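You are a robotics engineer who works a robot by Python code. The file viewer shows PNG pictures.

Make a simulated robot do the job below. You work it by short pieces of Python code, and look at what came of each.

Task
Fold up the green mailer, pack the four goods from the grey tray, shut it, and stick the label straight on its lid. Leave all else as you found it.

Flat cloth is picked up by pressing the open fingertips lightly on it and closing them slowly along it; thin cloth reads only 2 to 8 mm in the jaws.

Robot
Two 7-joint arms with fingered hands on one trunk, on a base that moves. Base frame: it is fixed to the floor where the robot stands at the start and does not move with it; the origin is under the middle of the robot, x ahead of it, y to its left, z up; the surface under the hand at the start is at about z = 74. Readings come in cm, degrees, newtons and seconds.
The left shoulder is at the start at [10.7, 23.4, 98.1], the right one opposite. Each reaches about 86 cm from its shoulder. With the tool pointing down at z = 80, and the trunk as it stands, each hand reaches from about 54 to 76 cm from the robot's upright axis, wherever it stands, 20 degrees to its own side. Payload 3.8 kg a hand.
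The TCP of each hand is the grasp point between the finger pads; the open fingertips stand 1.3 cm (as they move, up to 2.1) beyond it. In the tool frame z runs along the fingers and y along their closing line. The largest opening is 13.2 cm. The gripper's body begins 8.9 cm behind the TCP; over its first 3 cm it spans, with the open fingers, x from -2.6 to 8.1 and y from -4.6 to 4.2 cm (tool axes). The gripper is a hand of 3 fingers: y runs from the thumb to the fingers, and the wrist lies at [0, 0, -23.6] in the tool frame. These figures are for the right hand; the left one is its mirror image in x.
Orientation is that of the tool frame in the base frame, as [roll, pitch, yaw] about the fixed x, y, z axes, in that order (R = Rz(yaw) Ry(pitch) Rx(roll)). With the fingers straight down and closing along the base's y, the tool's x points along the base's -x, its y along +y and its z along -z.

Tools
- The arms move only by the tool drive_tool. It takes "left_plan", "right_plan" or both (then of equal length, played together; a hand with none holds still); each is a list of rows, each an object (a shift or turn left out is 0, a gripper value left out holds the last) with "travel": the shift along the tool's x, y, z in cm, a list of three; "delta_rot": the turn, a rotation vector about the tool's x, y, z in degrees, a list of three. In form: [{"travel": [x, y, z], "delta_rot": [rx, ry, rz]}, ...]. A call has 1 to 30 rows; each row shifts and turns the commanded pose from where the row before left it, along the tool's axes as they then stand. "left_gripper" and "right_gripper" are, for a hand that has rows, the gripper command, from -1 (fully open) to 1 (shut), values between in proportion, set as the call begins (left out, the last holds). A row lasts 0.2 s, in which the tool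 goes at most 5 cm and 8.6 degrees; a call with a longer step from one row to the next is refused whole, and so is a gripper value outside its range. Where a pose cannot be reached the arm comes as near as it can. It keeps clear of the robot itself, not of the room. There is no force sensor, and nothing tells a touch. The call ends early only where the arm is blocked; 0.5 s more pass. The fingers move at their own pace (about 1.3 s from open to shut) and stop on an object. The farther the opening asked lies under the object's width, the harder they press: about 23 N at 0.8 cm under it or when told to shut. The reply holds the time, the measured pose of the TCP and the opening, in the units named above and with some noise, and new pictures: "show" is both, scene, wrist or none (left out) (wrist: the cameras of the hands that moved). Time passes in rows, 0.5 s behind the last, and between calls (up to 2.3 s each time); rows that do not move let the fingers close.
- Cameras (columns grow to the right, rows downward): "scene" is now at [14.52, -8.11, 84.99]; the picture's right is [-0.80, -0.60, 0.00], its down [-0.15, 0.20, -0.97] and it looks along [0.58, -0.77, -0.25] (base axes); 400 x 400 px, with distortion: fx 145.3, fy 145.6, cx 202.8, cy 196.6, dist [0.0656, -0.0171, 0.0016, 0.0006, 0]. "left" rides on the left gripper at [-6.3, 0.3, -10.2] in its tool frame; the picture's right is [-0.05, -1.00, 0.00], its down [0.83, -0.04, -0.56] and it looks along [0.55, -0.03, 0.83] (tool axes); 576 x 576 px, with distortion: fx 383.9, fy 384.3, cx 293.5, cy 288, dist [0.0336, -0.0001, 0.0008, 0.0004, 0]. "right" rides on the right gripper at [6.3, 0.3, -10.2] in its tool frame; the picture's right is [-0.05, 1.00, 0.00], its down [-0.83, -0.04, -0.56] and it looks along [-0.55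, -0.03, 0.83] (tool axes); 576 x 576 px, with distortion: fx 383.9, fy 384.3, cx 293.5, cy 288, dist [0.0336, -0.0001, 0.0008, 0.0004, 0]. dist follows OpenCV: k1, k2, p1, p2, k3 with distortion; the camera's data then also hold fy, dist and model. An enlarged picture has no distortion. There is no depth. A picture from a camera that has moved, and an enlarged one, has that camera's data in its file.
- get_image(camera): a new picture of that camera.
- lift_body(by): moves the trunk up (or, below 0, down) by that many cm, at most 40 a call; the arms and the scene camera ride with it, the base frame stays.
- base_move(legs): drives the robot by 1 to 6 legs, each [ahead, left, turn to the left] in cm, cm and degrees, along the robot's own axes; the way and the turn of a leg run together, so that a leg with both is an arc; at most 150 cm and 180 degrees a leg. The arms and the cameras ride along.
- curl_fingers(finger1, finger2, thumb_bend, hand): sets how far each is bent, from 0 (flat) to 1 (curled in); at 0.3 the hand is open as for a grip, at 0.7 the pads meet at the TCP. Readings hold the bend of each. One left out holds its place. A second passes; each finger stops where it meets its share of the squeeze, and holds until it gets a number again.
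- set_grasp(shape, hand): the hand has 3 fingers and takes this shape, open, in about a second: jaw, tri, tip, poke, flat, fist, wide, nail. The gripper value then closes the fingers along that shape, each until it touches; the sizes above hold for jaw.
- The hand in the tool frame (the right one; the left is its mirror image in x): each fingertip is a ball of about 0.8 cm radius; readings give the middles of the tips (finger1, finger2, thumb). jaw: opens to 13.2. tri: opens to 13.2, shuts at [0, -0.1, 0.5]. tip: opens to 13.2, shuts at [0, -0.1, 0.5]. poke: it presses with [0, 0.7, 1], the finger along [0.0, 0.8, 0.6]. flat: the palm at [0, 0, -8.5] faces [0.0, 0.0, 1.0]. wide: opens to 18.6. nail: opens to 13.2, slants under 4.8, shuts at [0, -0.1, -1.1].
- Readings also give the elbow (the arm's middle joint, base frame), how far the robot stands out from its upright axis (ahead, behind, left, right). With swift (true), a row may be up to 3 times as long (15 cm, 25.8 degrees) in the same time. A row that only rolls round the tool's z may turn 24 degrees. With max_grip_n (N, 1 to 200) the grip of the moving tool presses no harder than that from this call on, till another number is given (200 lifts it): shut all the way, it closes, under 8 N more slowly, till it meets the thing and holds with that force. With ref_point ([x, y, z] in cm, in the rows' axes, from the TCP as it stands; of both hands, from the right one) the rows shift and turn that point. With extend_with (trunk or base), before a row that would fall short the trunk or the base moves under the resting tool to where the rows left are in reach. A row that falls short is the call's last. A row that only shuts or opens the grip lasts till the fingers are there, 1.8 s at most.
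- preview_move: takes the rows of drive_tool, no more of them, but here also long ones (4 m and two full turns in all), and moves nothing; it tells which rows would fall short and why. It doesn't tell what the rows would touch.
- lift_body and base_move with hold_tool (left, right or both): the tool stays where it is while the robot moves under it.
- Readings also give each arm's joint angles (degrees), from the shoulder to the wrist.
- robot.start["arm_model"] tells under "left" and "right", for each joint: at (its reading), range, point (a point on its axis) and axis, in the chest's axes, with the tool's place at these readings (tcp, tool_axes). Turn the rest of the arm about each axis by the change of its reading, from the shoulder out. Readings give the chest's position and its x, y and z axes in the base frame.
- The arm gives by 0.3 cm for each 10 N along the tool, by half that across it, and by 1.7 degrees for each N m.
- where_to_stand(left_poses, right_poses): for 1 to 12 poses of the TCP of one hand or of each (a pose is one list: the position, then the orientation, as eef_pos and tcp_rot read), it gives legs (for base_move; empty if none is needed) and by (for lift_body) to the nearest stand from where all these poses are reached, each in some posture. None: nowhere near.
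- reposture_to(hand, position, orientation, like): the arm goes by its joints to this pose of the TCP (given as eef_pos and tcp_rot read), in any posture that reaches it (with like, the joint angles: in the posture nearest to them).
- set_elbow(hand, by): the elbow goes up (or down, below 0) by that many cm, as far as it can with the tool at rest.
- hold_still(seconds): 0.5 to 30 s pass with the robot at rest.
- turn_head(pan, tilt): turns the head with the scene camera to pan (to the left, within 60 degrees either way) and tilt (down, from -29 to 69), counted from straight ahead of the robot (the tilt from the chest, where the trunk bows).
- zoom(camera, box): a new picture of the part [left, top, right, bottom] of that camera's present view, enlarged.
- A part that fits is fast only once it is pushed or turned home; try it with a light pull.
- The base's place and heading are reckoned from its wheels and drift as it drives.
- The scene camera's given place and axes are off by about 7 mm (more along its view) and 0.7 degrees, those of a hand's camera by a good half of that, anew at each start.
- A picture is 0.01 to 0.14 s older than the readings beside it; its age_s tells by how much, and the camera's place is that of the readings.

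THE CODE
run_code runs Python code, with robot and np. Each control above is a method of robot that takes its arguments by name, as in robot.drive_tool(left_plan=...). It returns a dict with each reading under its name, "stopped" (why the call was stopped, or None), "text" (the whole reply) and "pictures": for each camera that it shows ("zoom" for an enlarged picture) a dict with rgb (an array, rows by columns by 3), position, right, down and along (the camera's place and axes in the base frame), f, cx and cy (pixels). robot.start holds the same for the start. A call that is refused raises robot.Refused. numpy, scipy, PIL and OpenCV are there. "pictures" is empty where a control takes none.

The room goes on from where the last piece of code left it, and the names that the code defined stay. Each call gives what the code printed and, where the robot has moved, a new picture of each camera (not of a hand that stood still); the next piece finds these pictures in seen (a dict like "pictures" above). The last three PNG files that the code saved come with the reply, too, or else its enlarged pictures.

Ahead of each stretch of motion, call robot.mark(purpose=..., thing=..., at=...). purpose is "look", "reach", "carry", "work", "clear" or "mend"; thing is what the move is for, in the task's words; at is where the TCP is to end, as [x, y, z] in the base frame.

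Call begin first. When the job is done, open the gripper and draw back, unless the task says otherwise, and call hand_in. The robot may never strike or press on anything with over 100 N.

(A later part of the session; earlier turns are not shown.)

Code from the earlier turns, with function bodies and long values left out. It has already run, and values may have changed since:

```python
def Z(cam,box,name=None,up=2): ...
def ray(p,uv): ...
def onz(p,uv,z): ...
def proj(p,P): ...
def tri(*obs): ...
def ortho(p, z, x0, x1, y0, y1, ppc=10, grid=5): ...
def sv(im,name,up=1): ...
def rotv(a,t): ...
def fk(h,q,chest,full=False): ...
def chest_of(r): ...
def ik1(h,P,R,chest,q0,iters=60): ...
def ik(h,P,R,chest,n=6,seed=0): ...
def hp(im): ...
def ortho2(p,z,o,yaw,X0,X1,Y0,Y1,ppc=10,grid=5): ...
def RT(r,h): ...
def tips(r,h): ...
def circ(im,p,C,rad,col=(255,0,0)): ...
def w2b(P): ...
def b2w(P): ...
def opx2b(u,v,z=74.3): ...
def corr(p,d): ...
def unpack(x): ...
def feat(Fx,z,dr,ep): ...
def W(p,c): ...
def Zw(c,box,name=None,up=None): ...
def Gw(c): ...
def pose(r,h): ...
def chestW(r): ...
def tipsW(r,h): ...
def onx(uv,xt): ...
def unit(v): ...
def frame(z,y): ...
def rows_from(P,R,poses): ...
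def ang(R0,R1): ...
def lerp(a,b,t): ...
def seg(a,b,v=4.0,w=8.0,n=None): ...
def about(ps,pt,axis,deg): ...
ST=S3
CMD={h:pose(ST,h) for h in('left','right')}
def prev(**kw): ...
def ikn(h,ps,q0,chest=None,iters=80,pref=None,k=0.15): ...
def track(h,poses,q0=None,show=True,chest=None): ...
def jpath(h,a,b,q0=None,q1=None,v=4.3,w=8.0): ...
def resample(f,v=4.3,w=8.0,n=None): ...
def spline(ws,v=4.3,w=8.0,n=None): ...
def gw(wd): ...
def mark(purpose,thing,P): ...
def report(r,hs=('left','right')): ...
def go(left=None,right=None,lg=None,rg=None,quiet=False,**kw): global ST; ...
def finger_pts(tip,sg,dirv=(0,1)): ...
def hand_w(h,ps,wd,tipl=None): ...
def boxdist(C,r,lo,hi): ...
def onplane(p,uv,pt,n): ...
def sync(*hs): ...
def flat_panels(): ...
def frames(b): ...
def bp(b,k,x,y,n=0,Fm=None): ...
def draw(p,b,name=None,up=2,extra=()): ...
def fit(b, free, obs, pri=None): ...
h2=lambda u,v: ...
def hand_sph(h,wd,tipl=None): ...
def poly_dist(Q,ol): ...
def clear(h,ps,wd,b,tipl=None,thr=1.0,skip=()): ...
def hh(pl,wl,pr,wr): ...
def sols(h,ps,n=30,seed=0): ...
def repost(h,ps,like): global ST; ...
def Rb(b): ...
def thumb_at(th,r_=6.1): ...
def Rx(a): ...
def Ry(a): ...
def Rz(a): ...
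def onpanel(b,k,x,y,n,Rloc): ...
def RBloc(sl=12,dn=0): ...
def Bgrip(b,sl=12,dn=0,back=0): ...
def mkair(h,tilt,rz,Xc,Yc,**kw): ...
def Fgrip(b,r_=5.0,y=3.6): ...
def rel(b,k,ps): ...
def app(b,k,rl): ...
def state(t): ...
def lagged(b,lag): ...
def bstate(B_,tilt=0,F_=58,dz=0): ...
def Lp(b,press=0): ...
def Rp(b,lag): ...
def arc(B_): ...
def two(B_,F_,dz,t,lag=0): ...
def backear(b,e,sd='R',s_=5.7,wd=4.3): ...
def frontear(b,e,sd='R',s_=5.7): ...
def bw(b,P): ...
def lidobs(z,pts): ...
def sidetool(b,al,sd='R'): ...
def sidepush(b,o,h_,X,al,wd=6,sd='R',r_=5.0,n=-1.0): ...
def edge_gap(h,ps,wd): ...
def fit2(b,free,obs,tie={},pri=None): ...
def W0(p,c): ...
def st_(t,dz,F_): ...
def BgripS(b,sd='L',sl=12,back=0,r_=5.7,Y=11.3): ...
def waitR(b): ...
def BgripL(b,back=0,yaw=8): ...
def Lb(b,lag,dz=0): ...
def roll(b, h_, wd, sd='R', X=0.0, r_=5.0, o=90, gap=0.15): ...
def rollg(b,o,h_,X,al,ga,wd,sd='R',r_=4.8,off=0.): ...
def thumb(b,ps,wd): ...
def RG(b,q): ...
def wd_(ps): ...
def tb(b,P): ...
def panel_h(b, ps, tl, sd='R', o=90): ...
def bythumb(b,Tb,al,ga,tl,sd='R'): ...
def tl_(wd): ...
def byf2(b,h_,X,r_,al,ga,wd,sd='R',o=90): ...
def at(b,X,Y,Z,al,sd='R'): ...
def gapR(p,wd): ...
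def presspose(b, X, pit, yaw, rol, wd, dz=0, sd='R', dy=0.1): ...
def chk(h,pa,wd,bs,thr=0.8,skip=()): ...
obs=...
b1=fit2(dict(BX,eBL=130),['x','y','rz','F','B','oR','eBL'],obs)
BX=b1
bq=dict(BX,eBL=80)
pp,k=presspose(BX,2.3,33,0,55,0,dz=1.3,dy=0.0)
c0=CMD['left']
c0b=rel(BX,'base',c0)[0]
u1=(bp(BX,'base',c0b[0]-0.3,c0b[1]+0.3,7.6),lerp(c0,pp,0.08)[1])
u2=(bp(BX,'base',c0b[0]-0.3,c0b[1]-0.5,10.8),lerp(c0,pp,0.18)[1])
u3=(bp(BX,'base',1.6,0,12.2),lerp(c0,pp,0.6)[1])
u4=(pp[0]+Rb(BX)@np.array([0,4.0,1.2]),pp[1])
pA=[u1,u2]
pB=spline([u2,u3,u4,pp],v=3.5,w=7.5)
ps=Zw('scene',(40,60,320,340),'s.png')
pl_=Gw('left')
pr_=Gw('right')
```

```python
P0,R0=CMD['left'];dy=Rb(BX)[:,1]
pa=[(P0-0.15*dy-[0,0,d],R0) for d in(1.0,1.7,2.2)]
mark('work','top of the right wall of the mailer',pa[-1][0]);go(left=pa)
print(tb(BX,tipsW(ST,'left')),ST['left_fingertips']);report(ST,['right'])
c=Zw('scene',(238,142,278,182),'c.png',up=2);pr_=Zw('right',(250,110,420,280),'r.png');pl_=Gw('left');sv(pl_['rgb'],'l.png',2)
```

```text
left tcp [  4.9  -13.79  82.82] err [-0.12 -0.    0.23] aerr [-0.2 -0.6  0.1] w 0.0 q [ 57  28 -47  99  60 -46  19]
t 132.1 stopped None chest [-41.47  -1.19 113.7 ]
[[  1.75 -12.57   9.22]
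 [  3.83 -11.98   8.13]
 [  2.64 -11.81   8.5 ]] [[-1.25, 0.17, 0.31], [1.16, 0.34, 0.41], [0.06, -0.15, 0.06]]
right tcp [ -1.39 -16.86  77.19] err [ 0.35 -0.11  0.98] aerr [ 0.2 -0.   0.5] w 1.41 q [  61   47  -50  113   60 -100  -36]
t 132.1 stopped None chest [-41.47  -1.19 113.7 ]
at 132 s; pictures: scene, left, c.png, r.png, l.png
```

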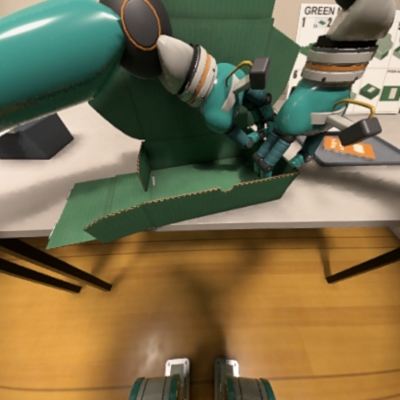

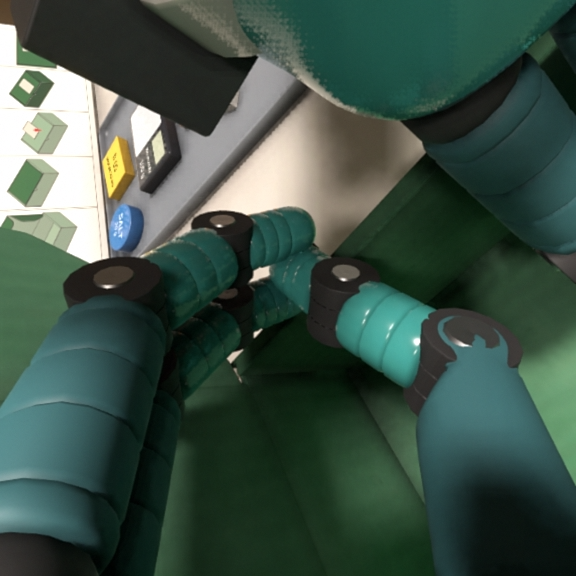

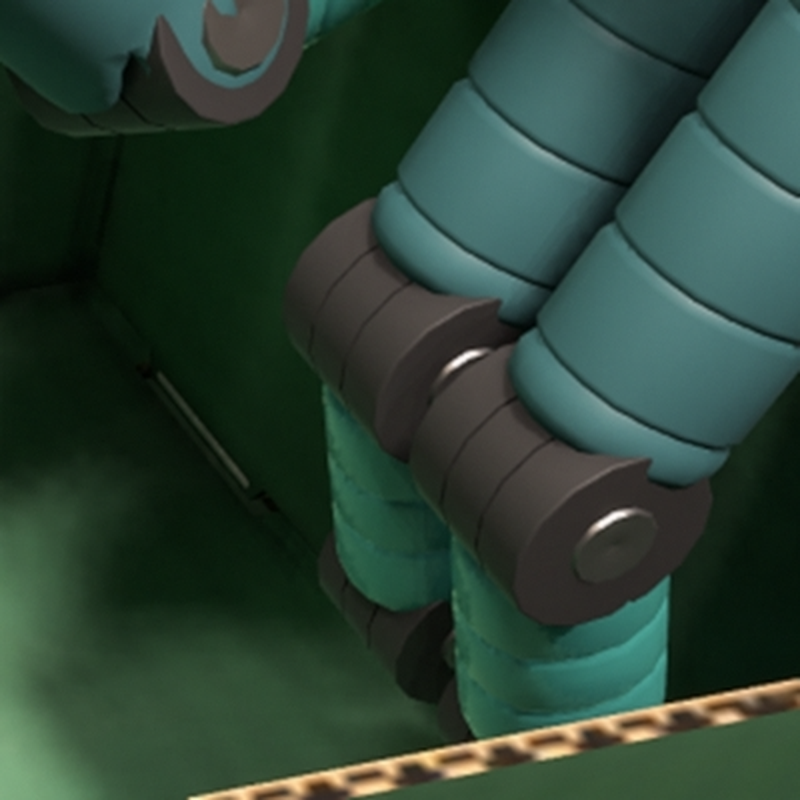

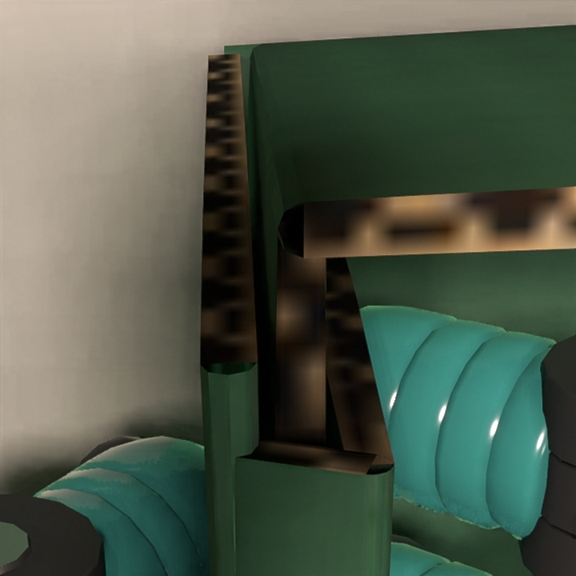

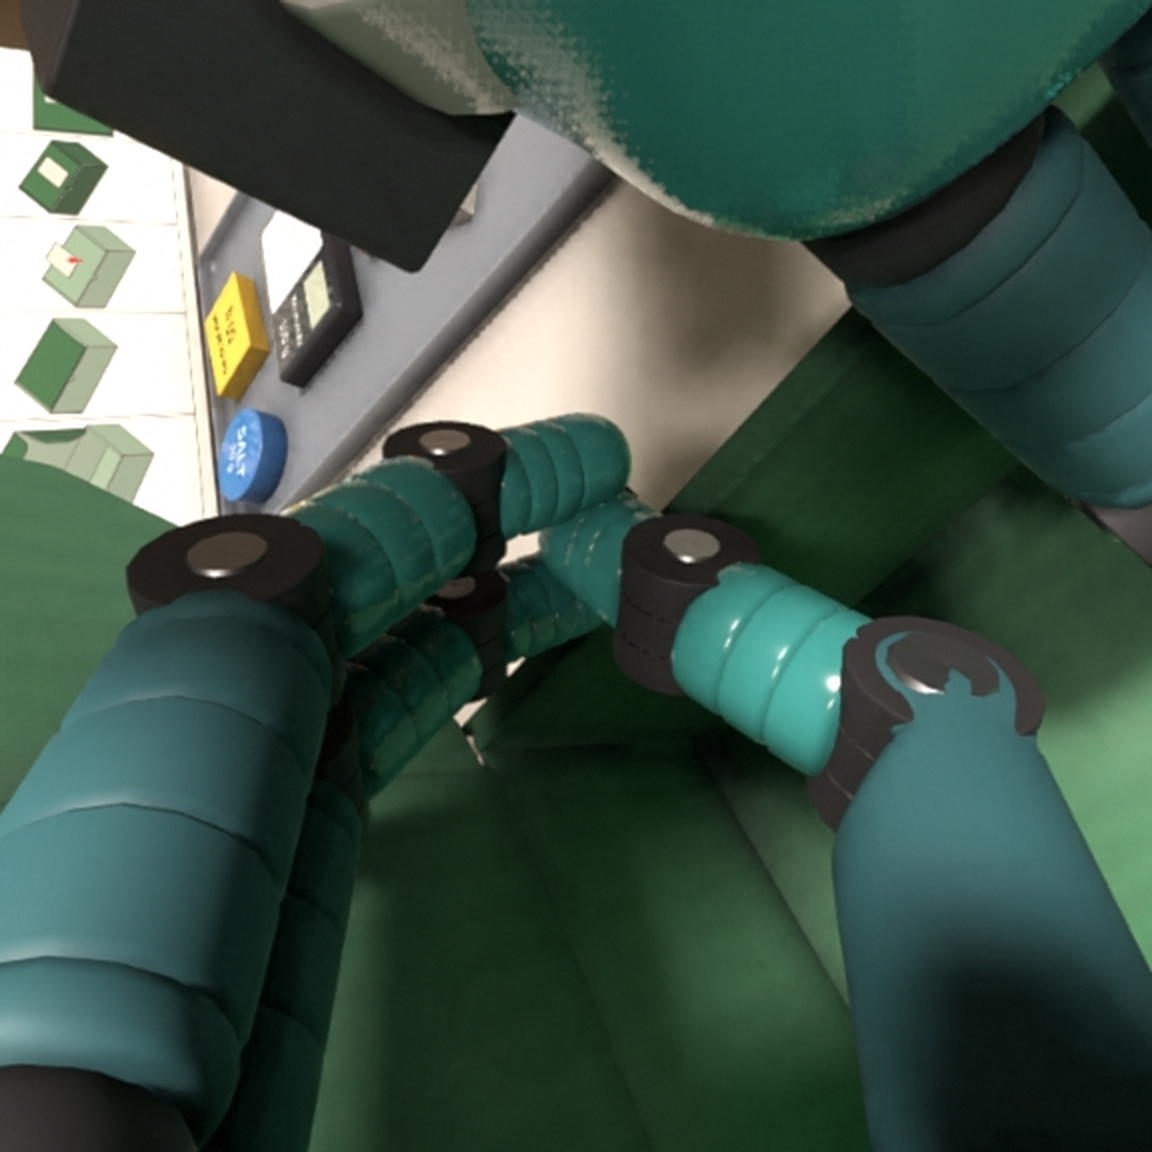

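```python
c=Zw('scene',(284,160,308,184),'c.png',up=2)
d=Zw('scene',(238,154,258,174),None);im=np.clip(255*(d['rgb']/255.*3)**0.8,0,255).astype(np.uint8);sv(im,'d.png',2)
e=Zw('right',(290,185,386,281),None);im=np.clip(255*(e['rgb']/255.*1.8)**0.7,0,255).astype(np.uint8);sv(im,'e.png',1.5 if 0 else 2)
```

```text
at 132 s; pictures: c.png, d.png, e.png
```

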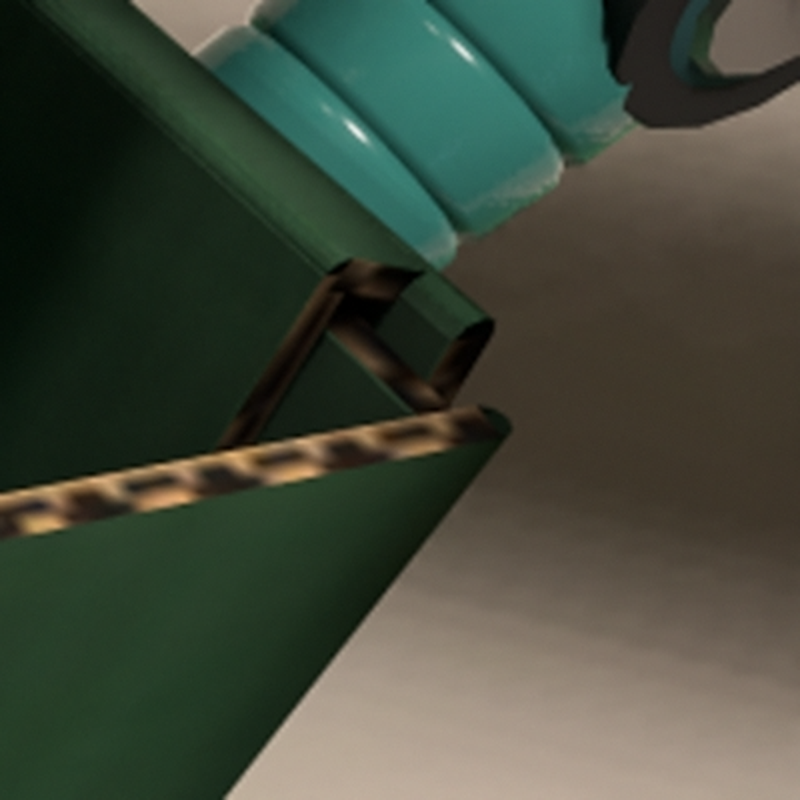

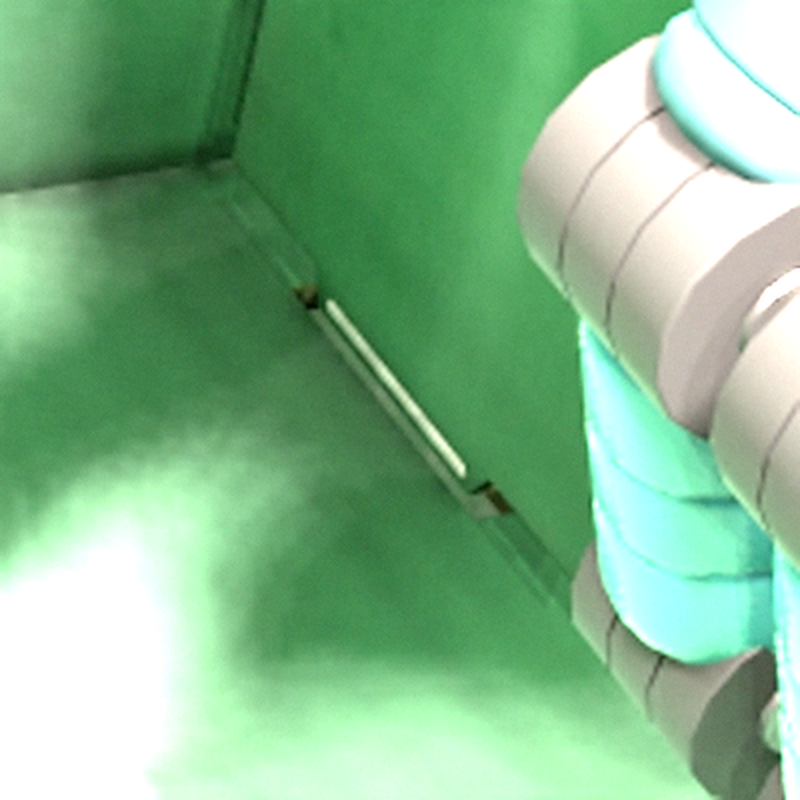

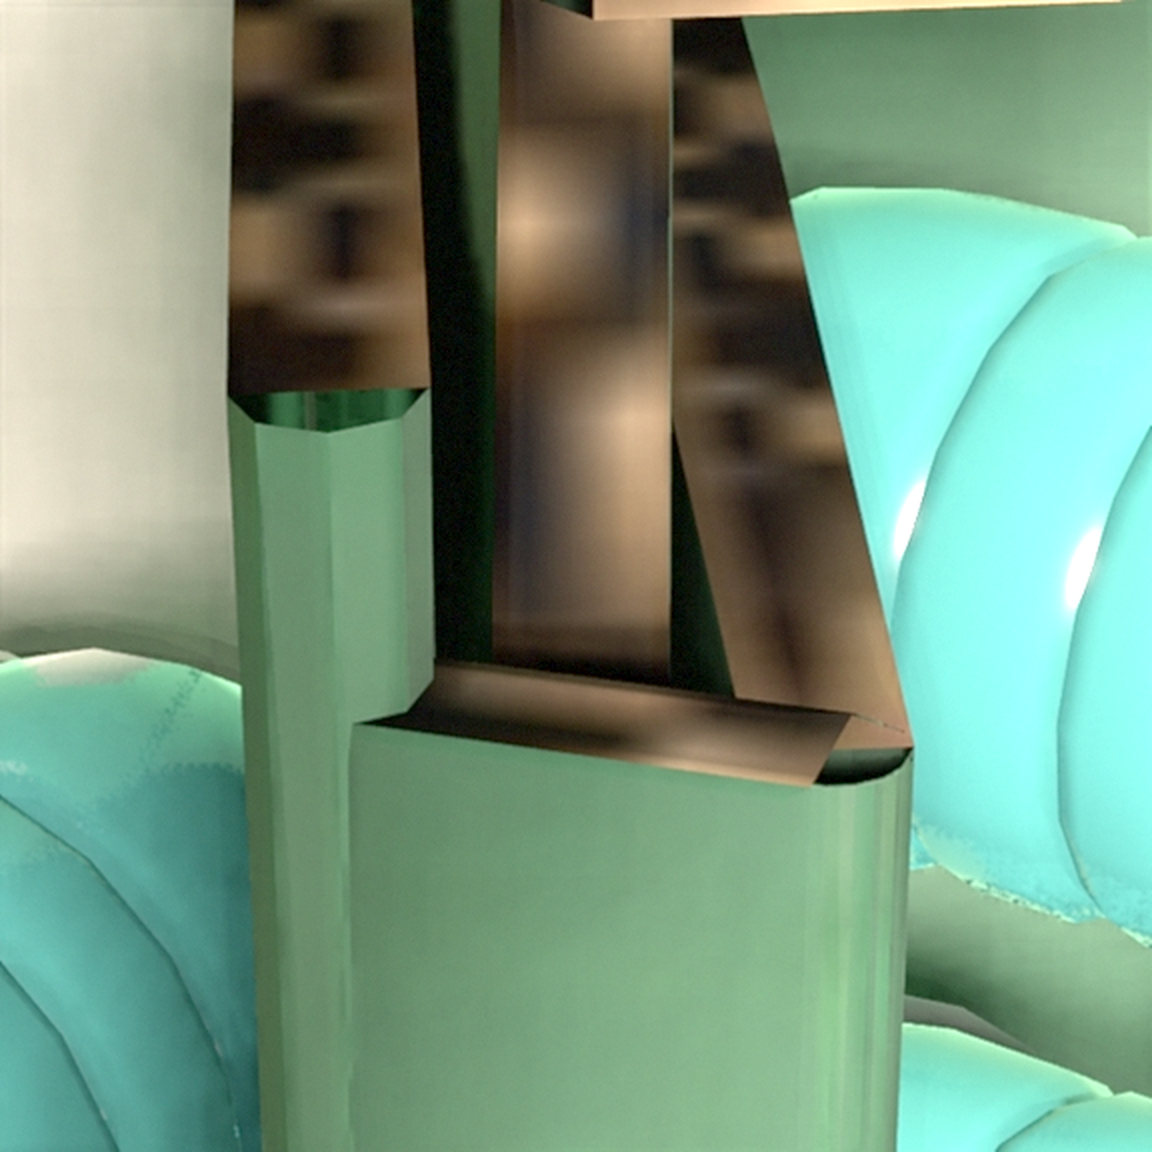

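```python
P0,R0=CMD['left']
pa=[(P0+0.3*dy+[0,0,0.2],R0),(P0+0.4*dy-[0,0,0.2],R0),(P0+0.42*dy-[0,0,0.55],R0)]
go(left=pa)
print(tb(BX,tipsW(ST,'left')),ST['left_fingertips']);report(ST,['right'])
def br(p,name,g=2.,up=2): sv(np.clip(255*(p['rgb']/255.*g)**0.75,0,255).astype(np.uint8),name,up)
d=Zw('scene',(238,154,258,174),None);br(d,'d.png',3)
e=Zw('right',(290,185,386,281),None);br(e,'e.png',1.8,1)
```

```text
left tcp [  4.68 -13.51  82.82] err [-0.24 -0.13  0.78] aerr [-0.7 -0.8 -0.1] w 0.0 q [ 56  29 -47  99  61 -45  18]
t 133.0 stopped None chest [-41.45  -1.24 113.69]
[[  1.62 -12.26   9.3 ]
 [  3.8  -11.73   8.1 ]
 [  2.55 -11.6    8.75]] [[-1.28, 0.24, 0.28], [1.25, 0.41, 0.48], [-0.05, 0.1, 0.02]]
right tcp [ -1.4  -16.86  77.19] err [ 0.34 -0.11  0.98] aerr [ 0.3 -0.1  0.5] w 1.41 q [  61   47  -50  113   60 -100  -36]
t 133.0 stopped None chest [-41.45  -1.24 113.69]
at 133 s; pictures: scene, d.png, e.png
```

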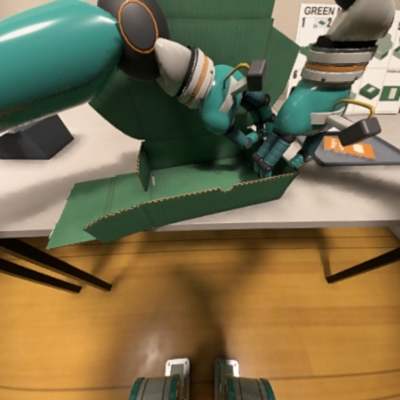

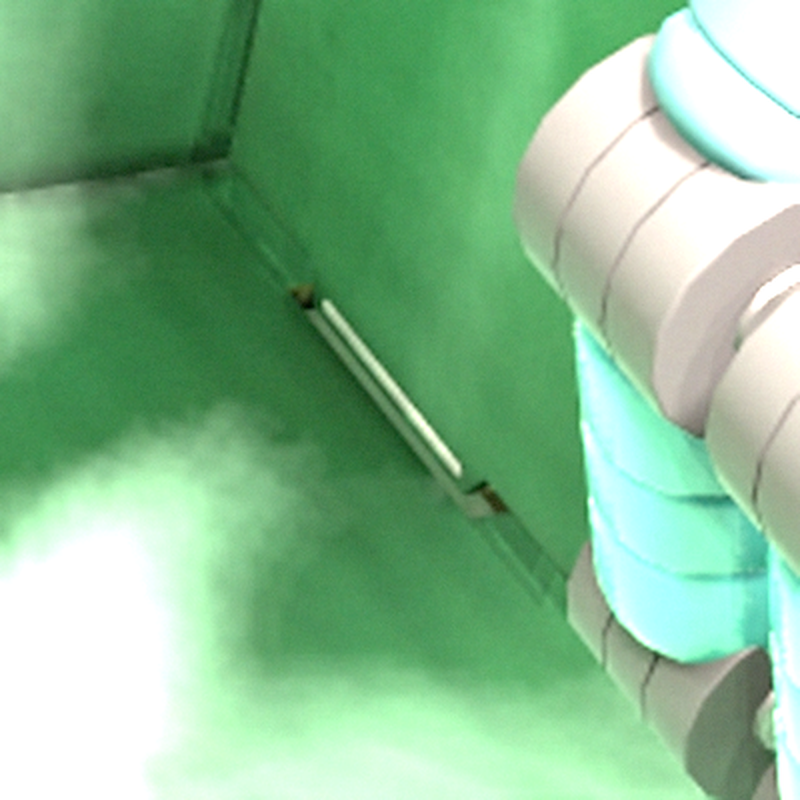

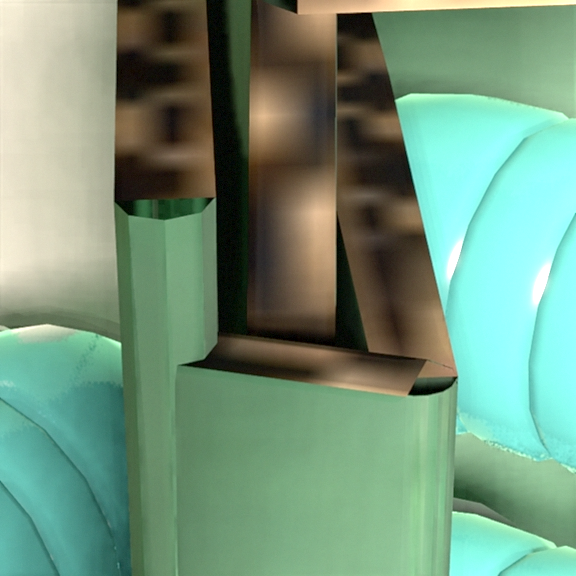

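```python
P0,R0=CMD['left'];Pr,Rr=CMD['right']
mark('work','right inner wall of the mailer (check that it holds)',Pr+[0,0,0.9])
go(left=[(P0+[0,0,1.2],R0),(P0+[0,0,2.4],R0)],right=[(Pr+[0.1,0,0.5],Rr),(Pr+[0.15,-0.05,0.85],Rr)])
ST=robot.curl_fingers(finger1=0.54,finger2=0.54,hand='right');report(ST);print(tb(BX,tipsW(ST,'right')),ST['right_fingertips'],ST['right_bend'])
d=Zw('scene',(238,154,258,174),None);br(d,'d.png',3)
e=Zw('right',(250,110,480,340),None);br(e,'e.png',1.3,1)
```

```text
left tcp [  4.87 -13.24  84.48] err [-0.05  0.14  0.04] aerr [ 0.1 -0.2  0. ] w 0.0 q [ 58  30 -46 102  61 -48  21]
right tcp [ -1.37 -16.89  77.39] err [ 0.22 -0.09  0.33] aerr [-0.   0.1  0.5] w 1.32 q [  62   47  -51  113   61 -101  -36]
t 134.5 stopped None chest [-41.34  -1.16 113.89]
left tcp [  4.87 -13.25  84.47] err [-0.05  0.13  0.03] aerr [ 0.1 -0.1  0.1] w 0.0 q [ 58  30 -46 102  61 -48  21]
right tcp [ -1.43 -16.88  77.28] err [ 0.17 -0.08  0.22] aerr [-0.2  0.1  0.5] w 2.72 q [  62   46  -51  113   61 -101  -36]
t 135.5 stopped None chest [-41.33  -1.16 113.89]
[[ -5.37  -8.95   2.61]
 [ -2.97  -8.89   2.72]
 [ -4.21 -12.96   3.02]] [[1.16, 4.33, 0.28], [-1.24, 4.39, 0.16], [-0.01, 0.31, 0.09]] [0.49, 0.49, 0.7]
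at 136 s; pictures: scene, right, left, d.png, e.png
```

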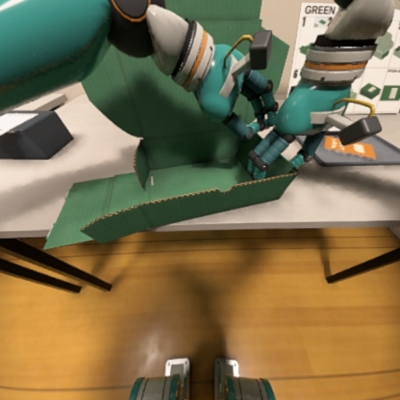

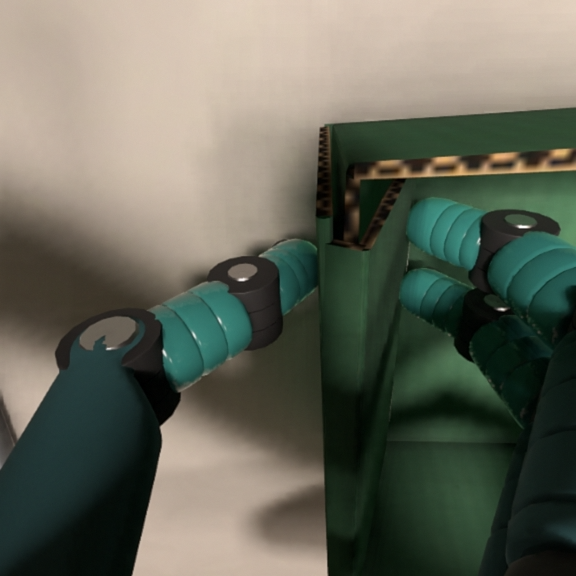

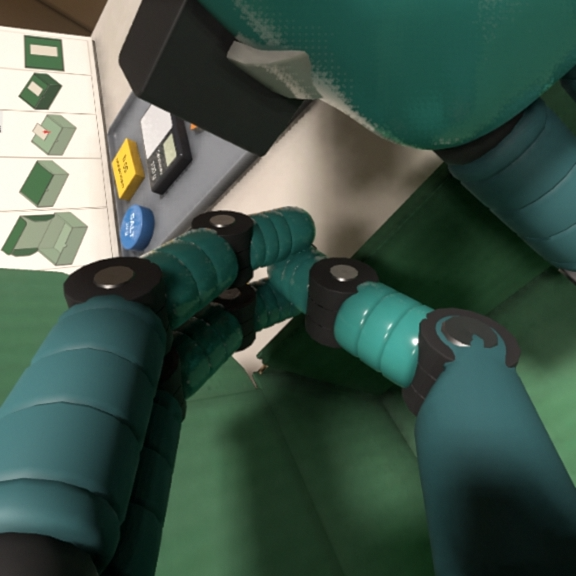

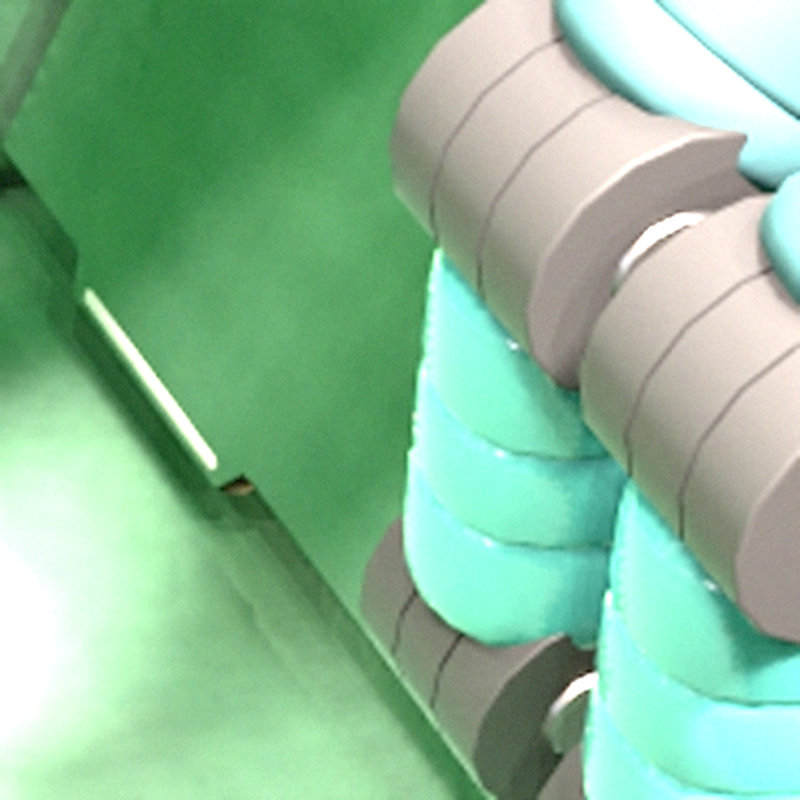

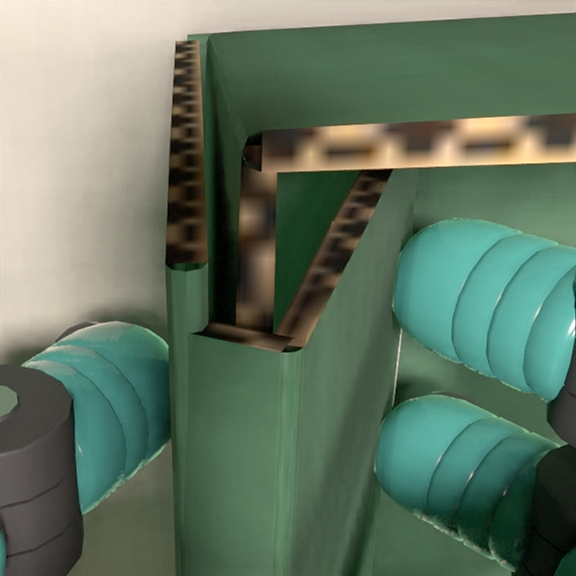

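```python
bq=dict(BX,eBL=82,sR=71,iR=87)
def circ(p,C,r):
    v=C-p['position'];v/=np.linalg.norm(v);a=np.cross(v,[0,0,1]);a/=np.linalg.norm(a);b=np.cross(v,a)
    return [C+r*(a*np.cos(t)+b*np.sin(t)) for t in np.linspace(0,2*np.pi,25)]
z1=Zw('scene',(228,105,298,175));z1['rgb']=np.clip(255*(z1['rgb']/255.*1.6)**0.8,0,255).astype(np.uint8)
draw(z1,bq,'s.png',extra=[circ(z1,c,0.8) for c in list(tipsW(ST,'left'))+list(tipsW(ST,'right'))])
z2=Zw('left',(220,130,500,410));z2['rgb']=np.clip(255*(z2['rgb']/255.*1.6)**0.8,0,255).astype(np.uint8)
draw(z2,bq,'l.png',extra=[circ(z2,c,0.8) for c in tipsW(ST,'left')])
print(tb(BX,tipsW(ST,'left')),tb(BX,z2['position']))
```

```text
[[  1.88 -12.09  10.83]
 [  3.89 -11.34   9.73]
 [  2.78 -11.34  10.32]] [[-2.19 -4.63 19.03]]
at 139 s; pictures: s.png, l.png
```

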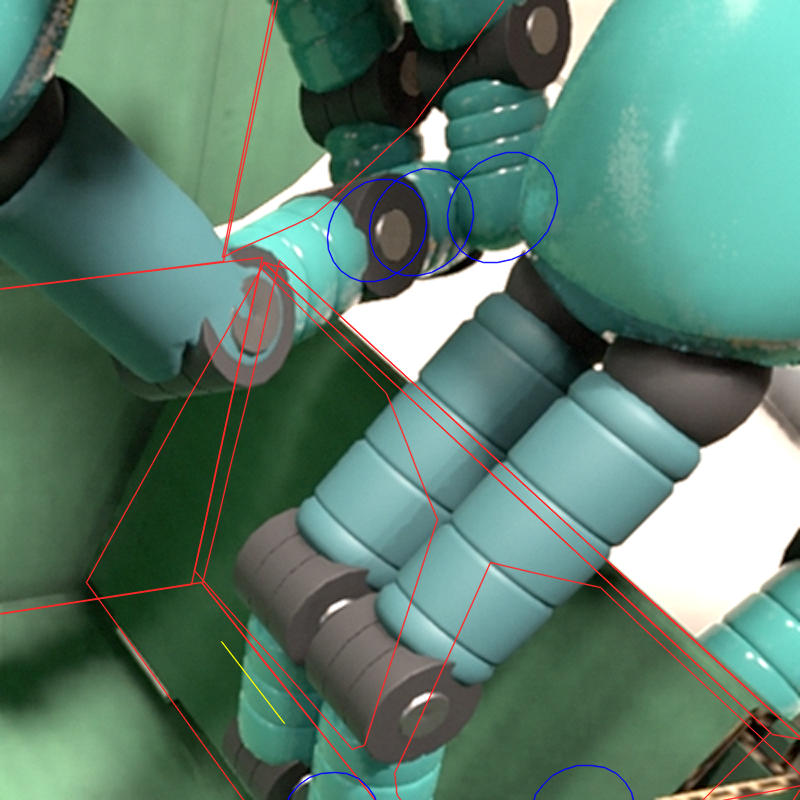

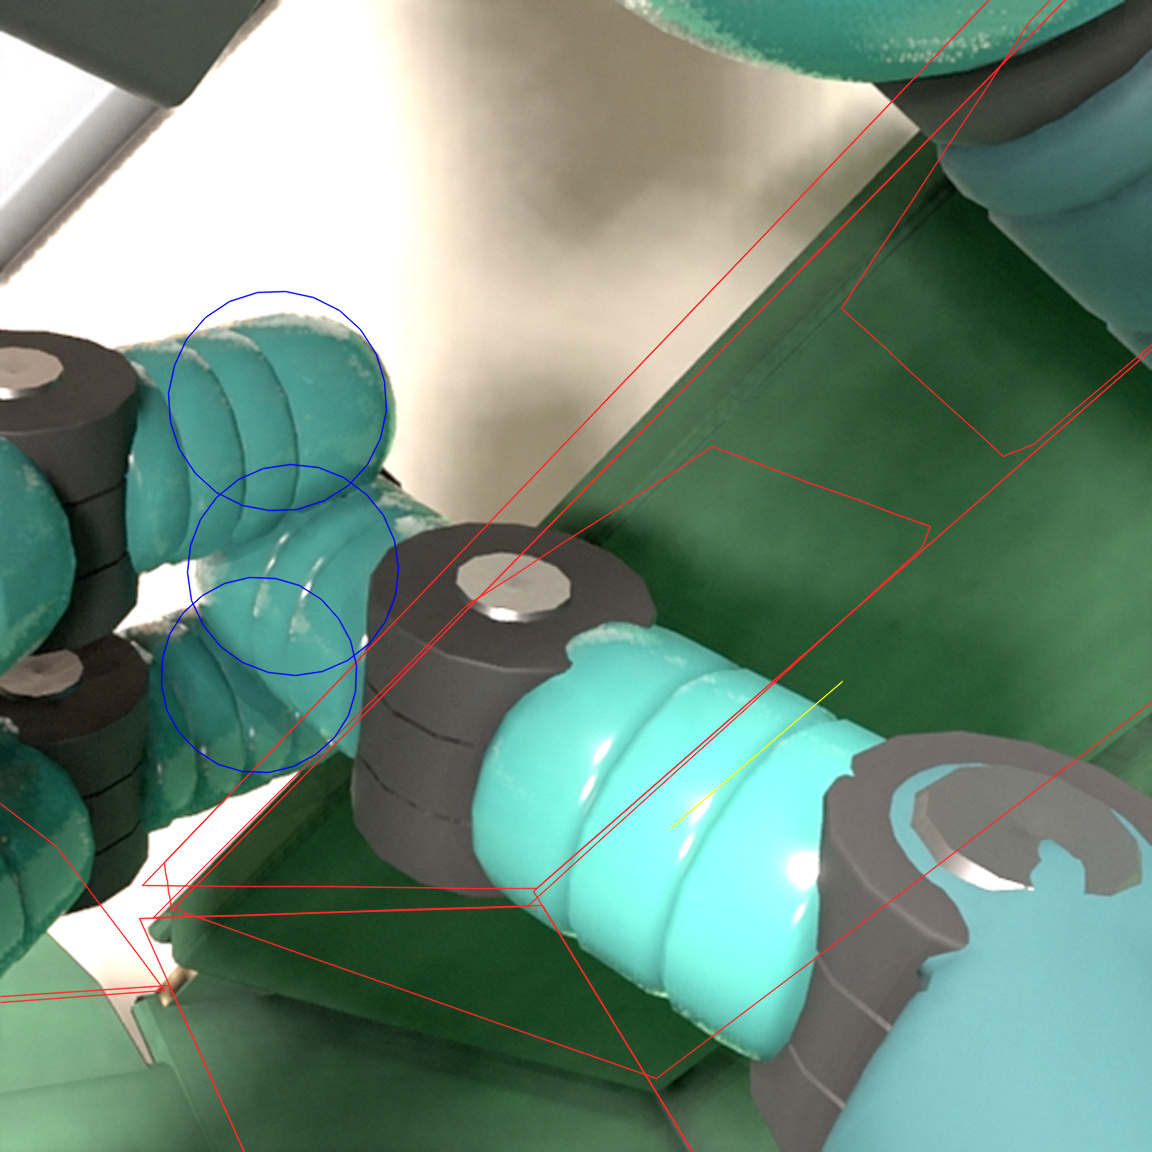

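```python
P0,R0=CMD['left']
pa=[(P0+0.3*dy-[0,0,0.8],R0),(P0+0.35*dy-[0,0,1.5],R0),(P0+0.38*dy-[0,0,1.95],R0)]
mark('mend','top of the right wall of the mailer',pa[-1][0]);go(left=pa)
print(tb(BX,tipsW(ST,'left')),ST['left_fingertips']);report(ST,['right'])
d=Zw('scene',(232,150,262,180),None);br(d,'d.png',3)
e=Zw('right',(250,110,480,340),None);br(e,'e.png',1.3,1)
z2=Zw('left',(200,130,480,410));br(z2,'l.png',1.6)
```

```text
left tcp [  4.82 -12.93  83.  ] err [-0.01  0.08  0.51] aerr [-0.3 -0.6 -0.1] w 0.0 q [ 56  29 -46 100  61 -46  19]
t 140.0 stopped None chest [-41.4   -1.14 113.91]
[[  1.9  -11.76   9.36]
 [  4.04 -11.15   8.29]
 [  2.81 -11.02   8.85]] [[-1.23, 0.18, 0.37], [1.23, 0.37, 0.44], [-0.01, 0.01, 0.02]]
right tcp [ -1.47 -16.88  77.23] err [ 0.13 -0.08  0.17] aerr [-0.3  0.2  0.5] w 2.71 q [  62   46  -51  113   60 -101  -36]
t 140.0 stopped None chest [-41.4   -1.14 113.91]
at 140 s; pictures: scene, left, d.png, e.png, l.png
```

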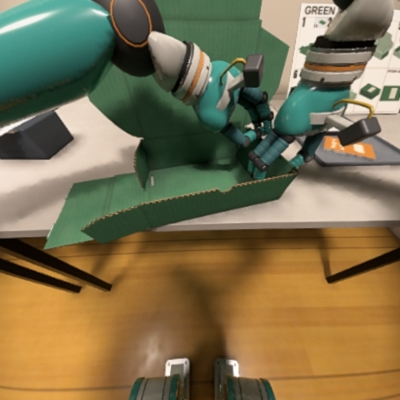

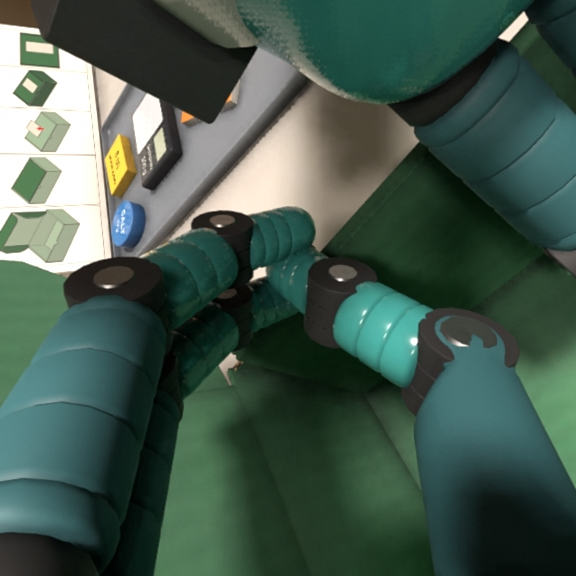

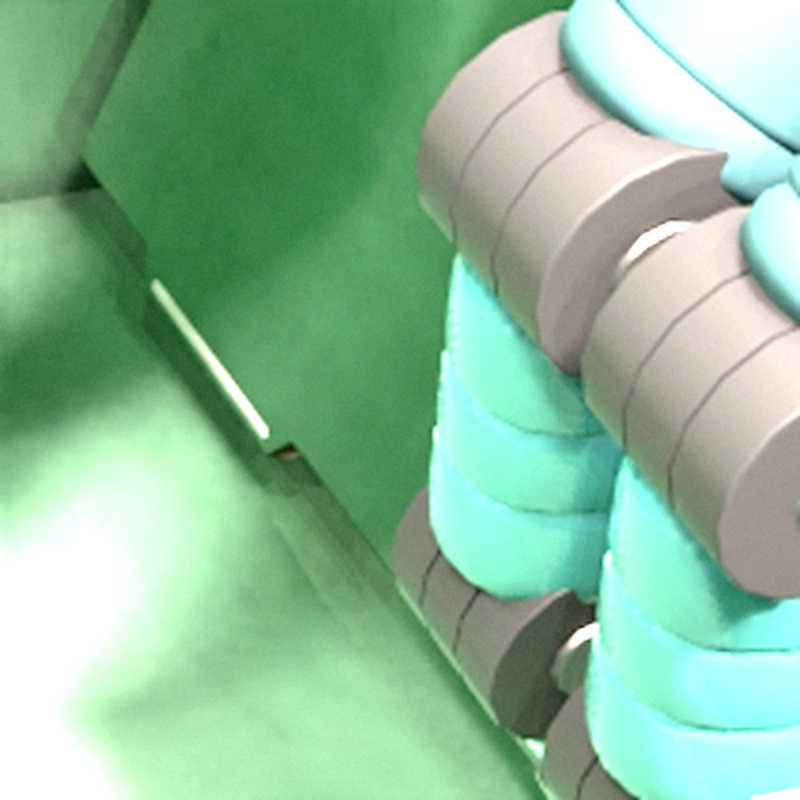

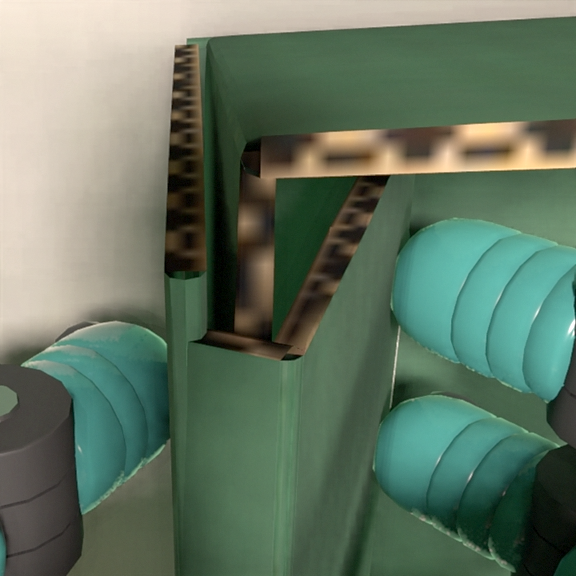

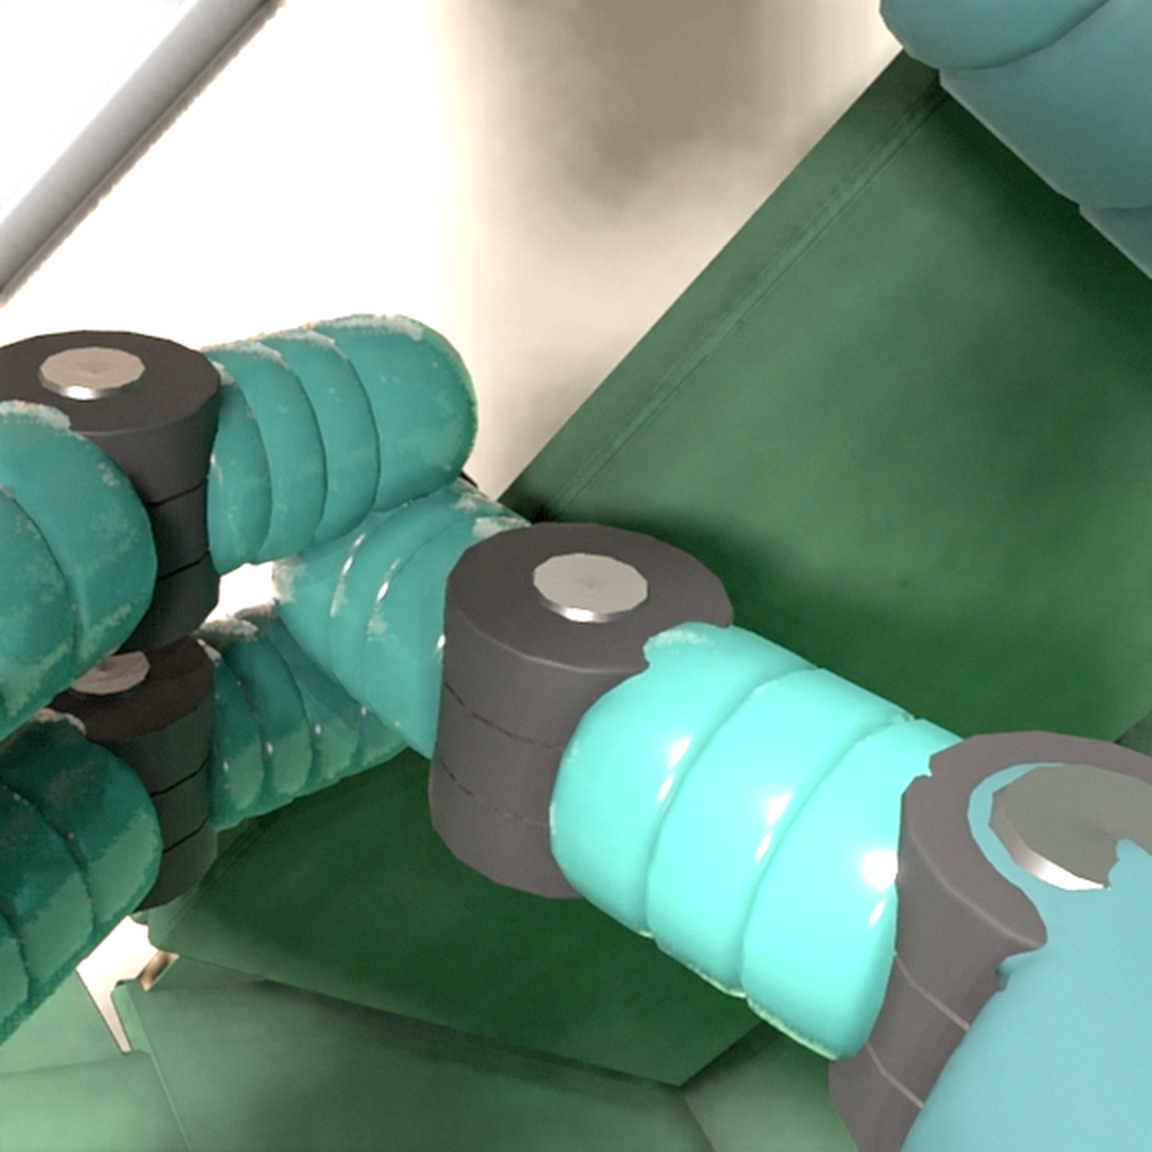

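```python
P0,R0=CMD['left']
pa=[(P0+0.08*dy-[0,0,0.35],R0),(P0+0.15*dy-[0,0,0.65],R0)]
go(left=pa)
print(tb(BX,tipsW(ST,'left')),ST['left_fingertips']);report(ST,['right'])
d=Zw('scene',(232,150,262,180),None);br(d,'d.png',3)
e=Zw('right',(250,110,480,340),None);br(e,'e.png',1.3,1)
z2=Zw('left',(200,130,480,410));br(z2,'l.png',1.6,1)
```

```text
left tcp [  4.78 -12.89  82.91] err [-0.01 -0.02  1.07] aerr [-0.9 -1.2 -0.1] w 0.0 q [ 56  30 -46 101  61 -45  18]
t 140.7 stopped None chest [-41.42  -1.29 113.77]
[[  1.99 -11.73   9.31]
 [  4.05 -11.21   8.17]
 [  2.85 -11.12   8.74]] [[-1.15, 0.28, 0.37], [1.25, 0.41, 0.54], [0.01, 0.1, 0.16]]
right tcp [ -1.59 -16.87  77.15] err [-0.   -0.07  0.09] aerr [-0.3  0.2  0.5] w 2.69 q [  62   46  -51  113   60 -101  -36]
t 140.7 stopped None chest [-41.42  -1.29 113.77]
at 141 s; pictures: scene, d.png, e.png, l.png
```

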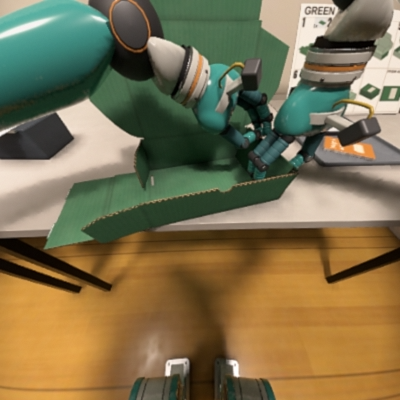

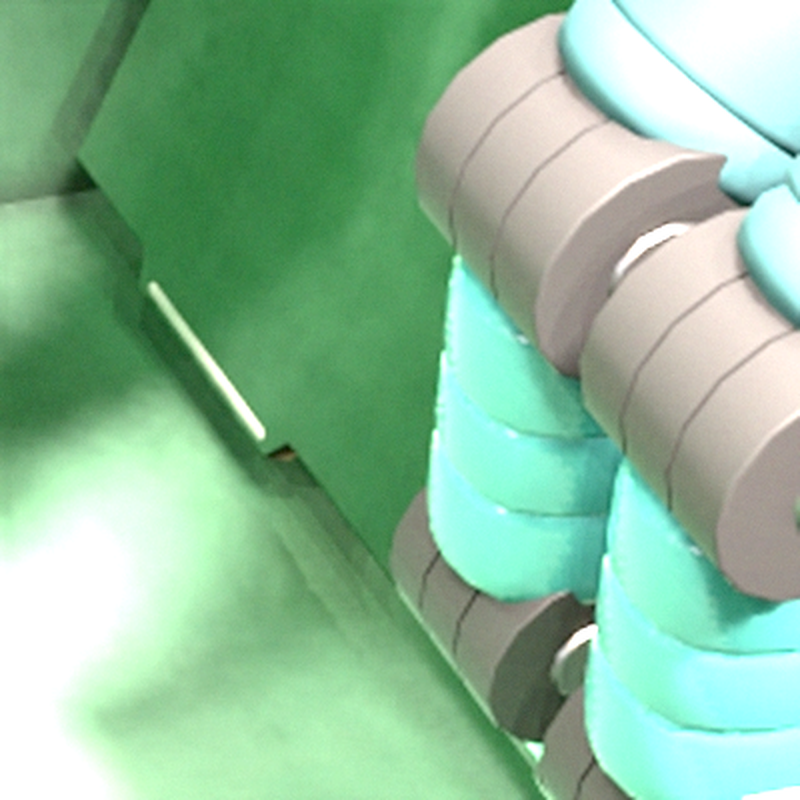

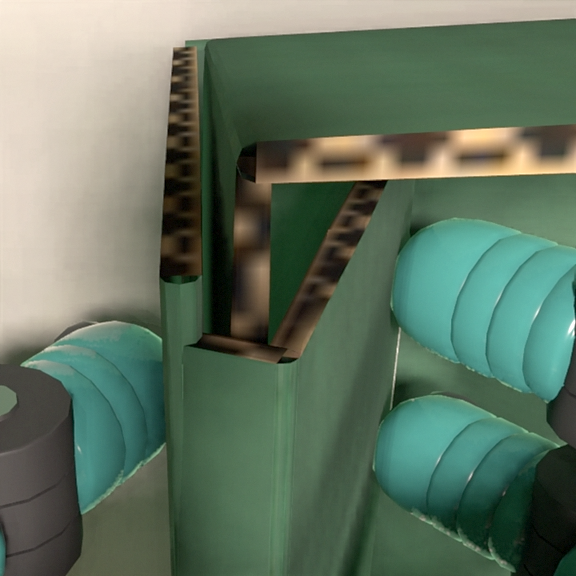

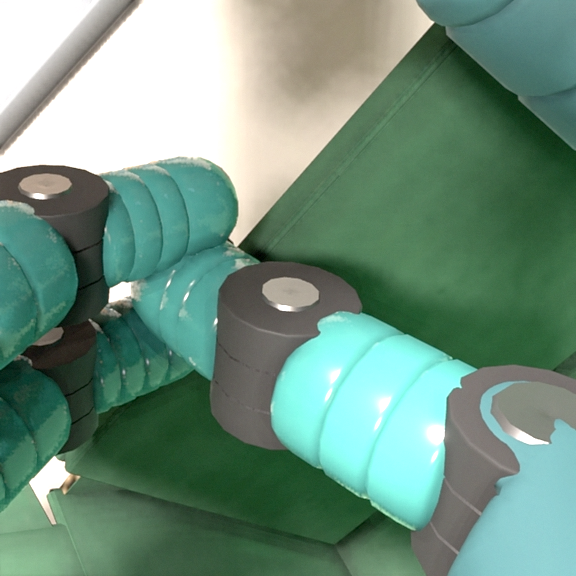

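```python
ST=robot.curl_fingers(finger1=0.72,finger2=0.72,hand='right');report(ST);print(tb(BX,tipsW(ST,'right')),ST['right_fingertips'],ST['right_bend'])
d=Zw('scene',(238,154,258,174),None);br(d,'d.png',3)
e=Zw('right',(290,185,386,281),None);br(e,'e.png',1.8,1)
c=Zw('scene',(284,160,308,184));br(c,'c.png',2.5)
```

```text
left tcp [  4.77 -12.85  82.89] err [-0.02  0.02  1.05] aerr [-0.9 -1.3 -0.1] w 0.0 q [ 56  30 -46 101  61 -45  18]
right tcp [ -1.62 -16.83  77.18] err [-0.02 -0.03  0.12] aerr [-0.2  0.1  0.5] w 1.75 q [  62   46  -51  113   61 -101  -36]
t 141.8 stopped None chest [-41.42  -1.27 113.76]
[[ -5.5   -9.97   1.94]
 [ -3.2  -10.13   2.12]
 [ -4.44 -13.01   2.93]] [[1.12, 3.25, 0.91], [-1.18, 3.09, 0.73], [0.05, 0.16, 0.09]] [0.55, 0.55, 0.7]
at 142 s; pictures: scene, right, d.png, e.png, c.png
```

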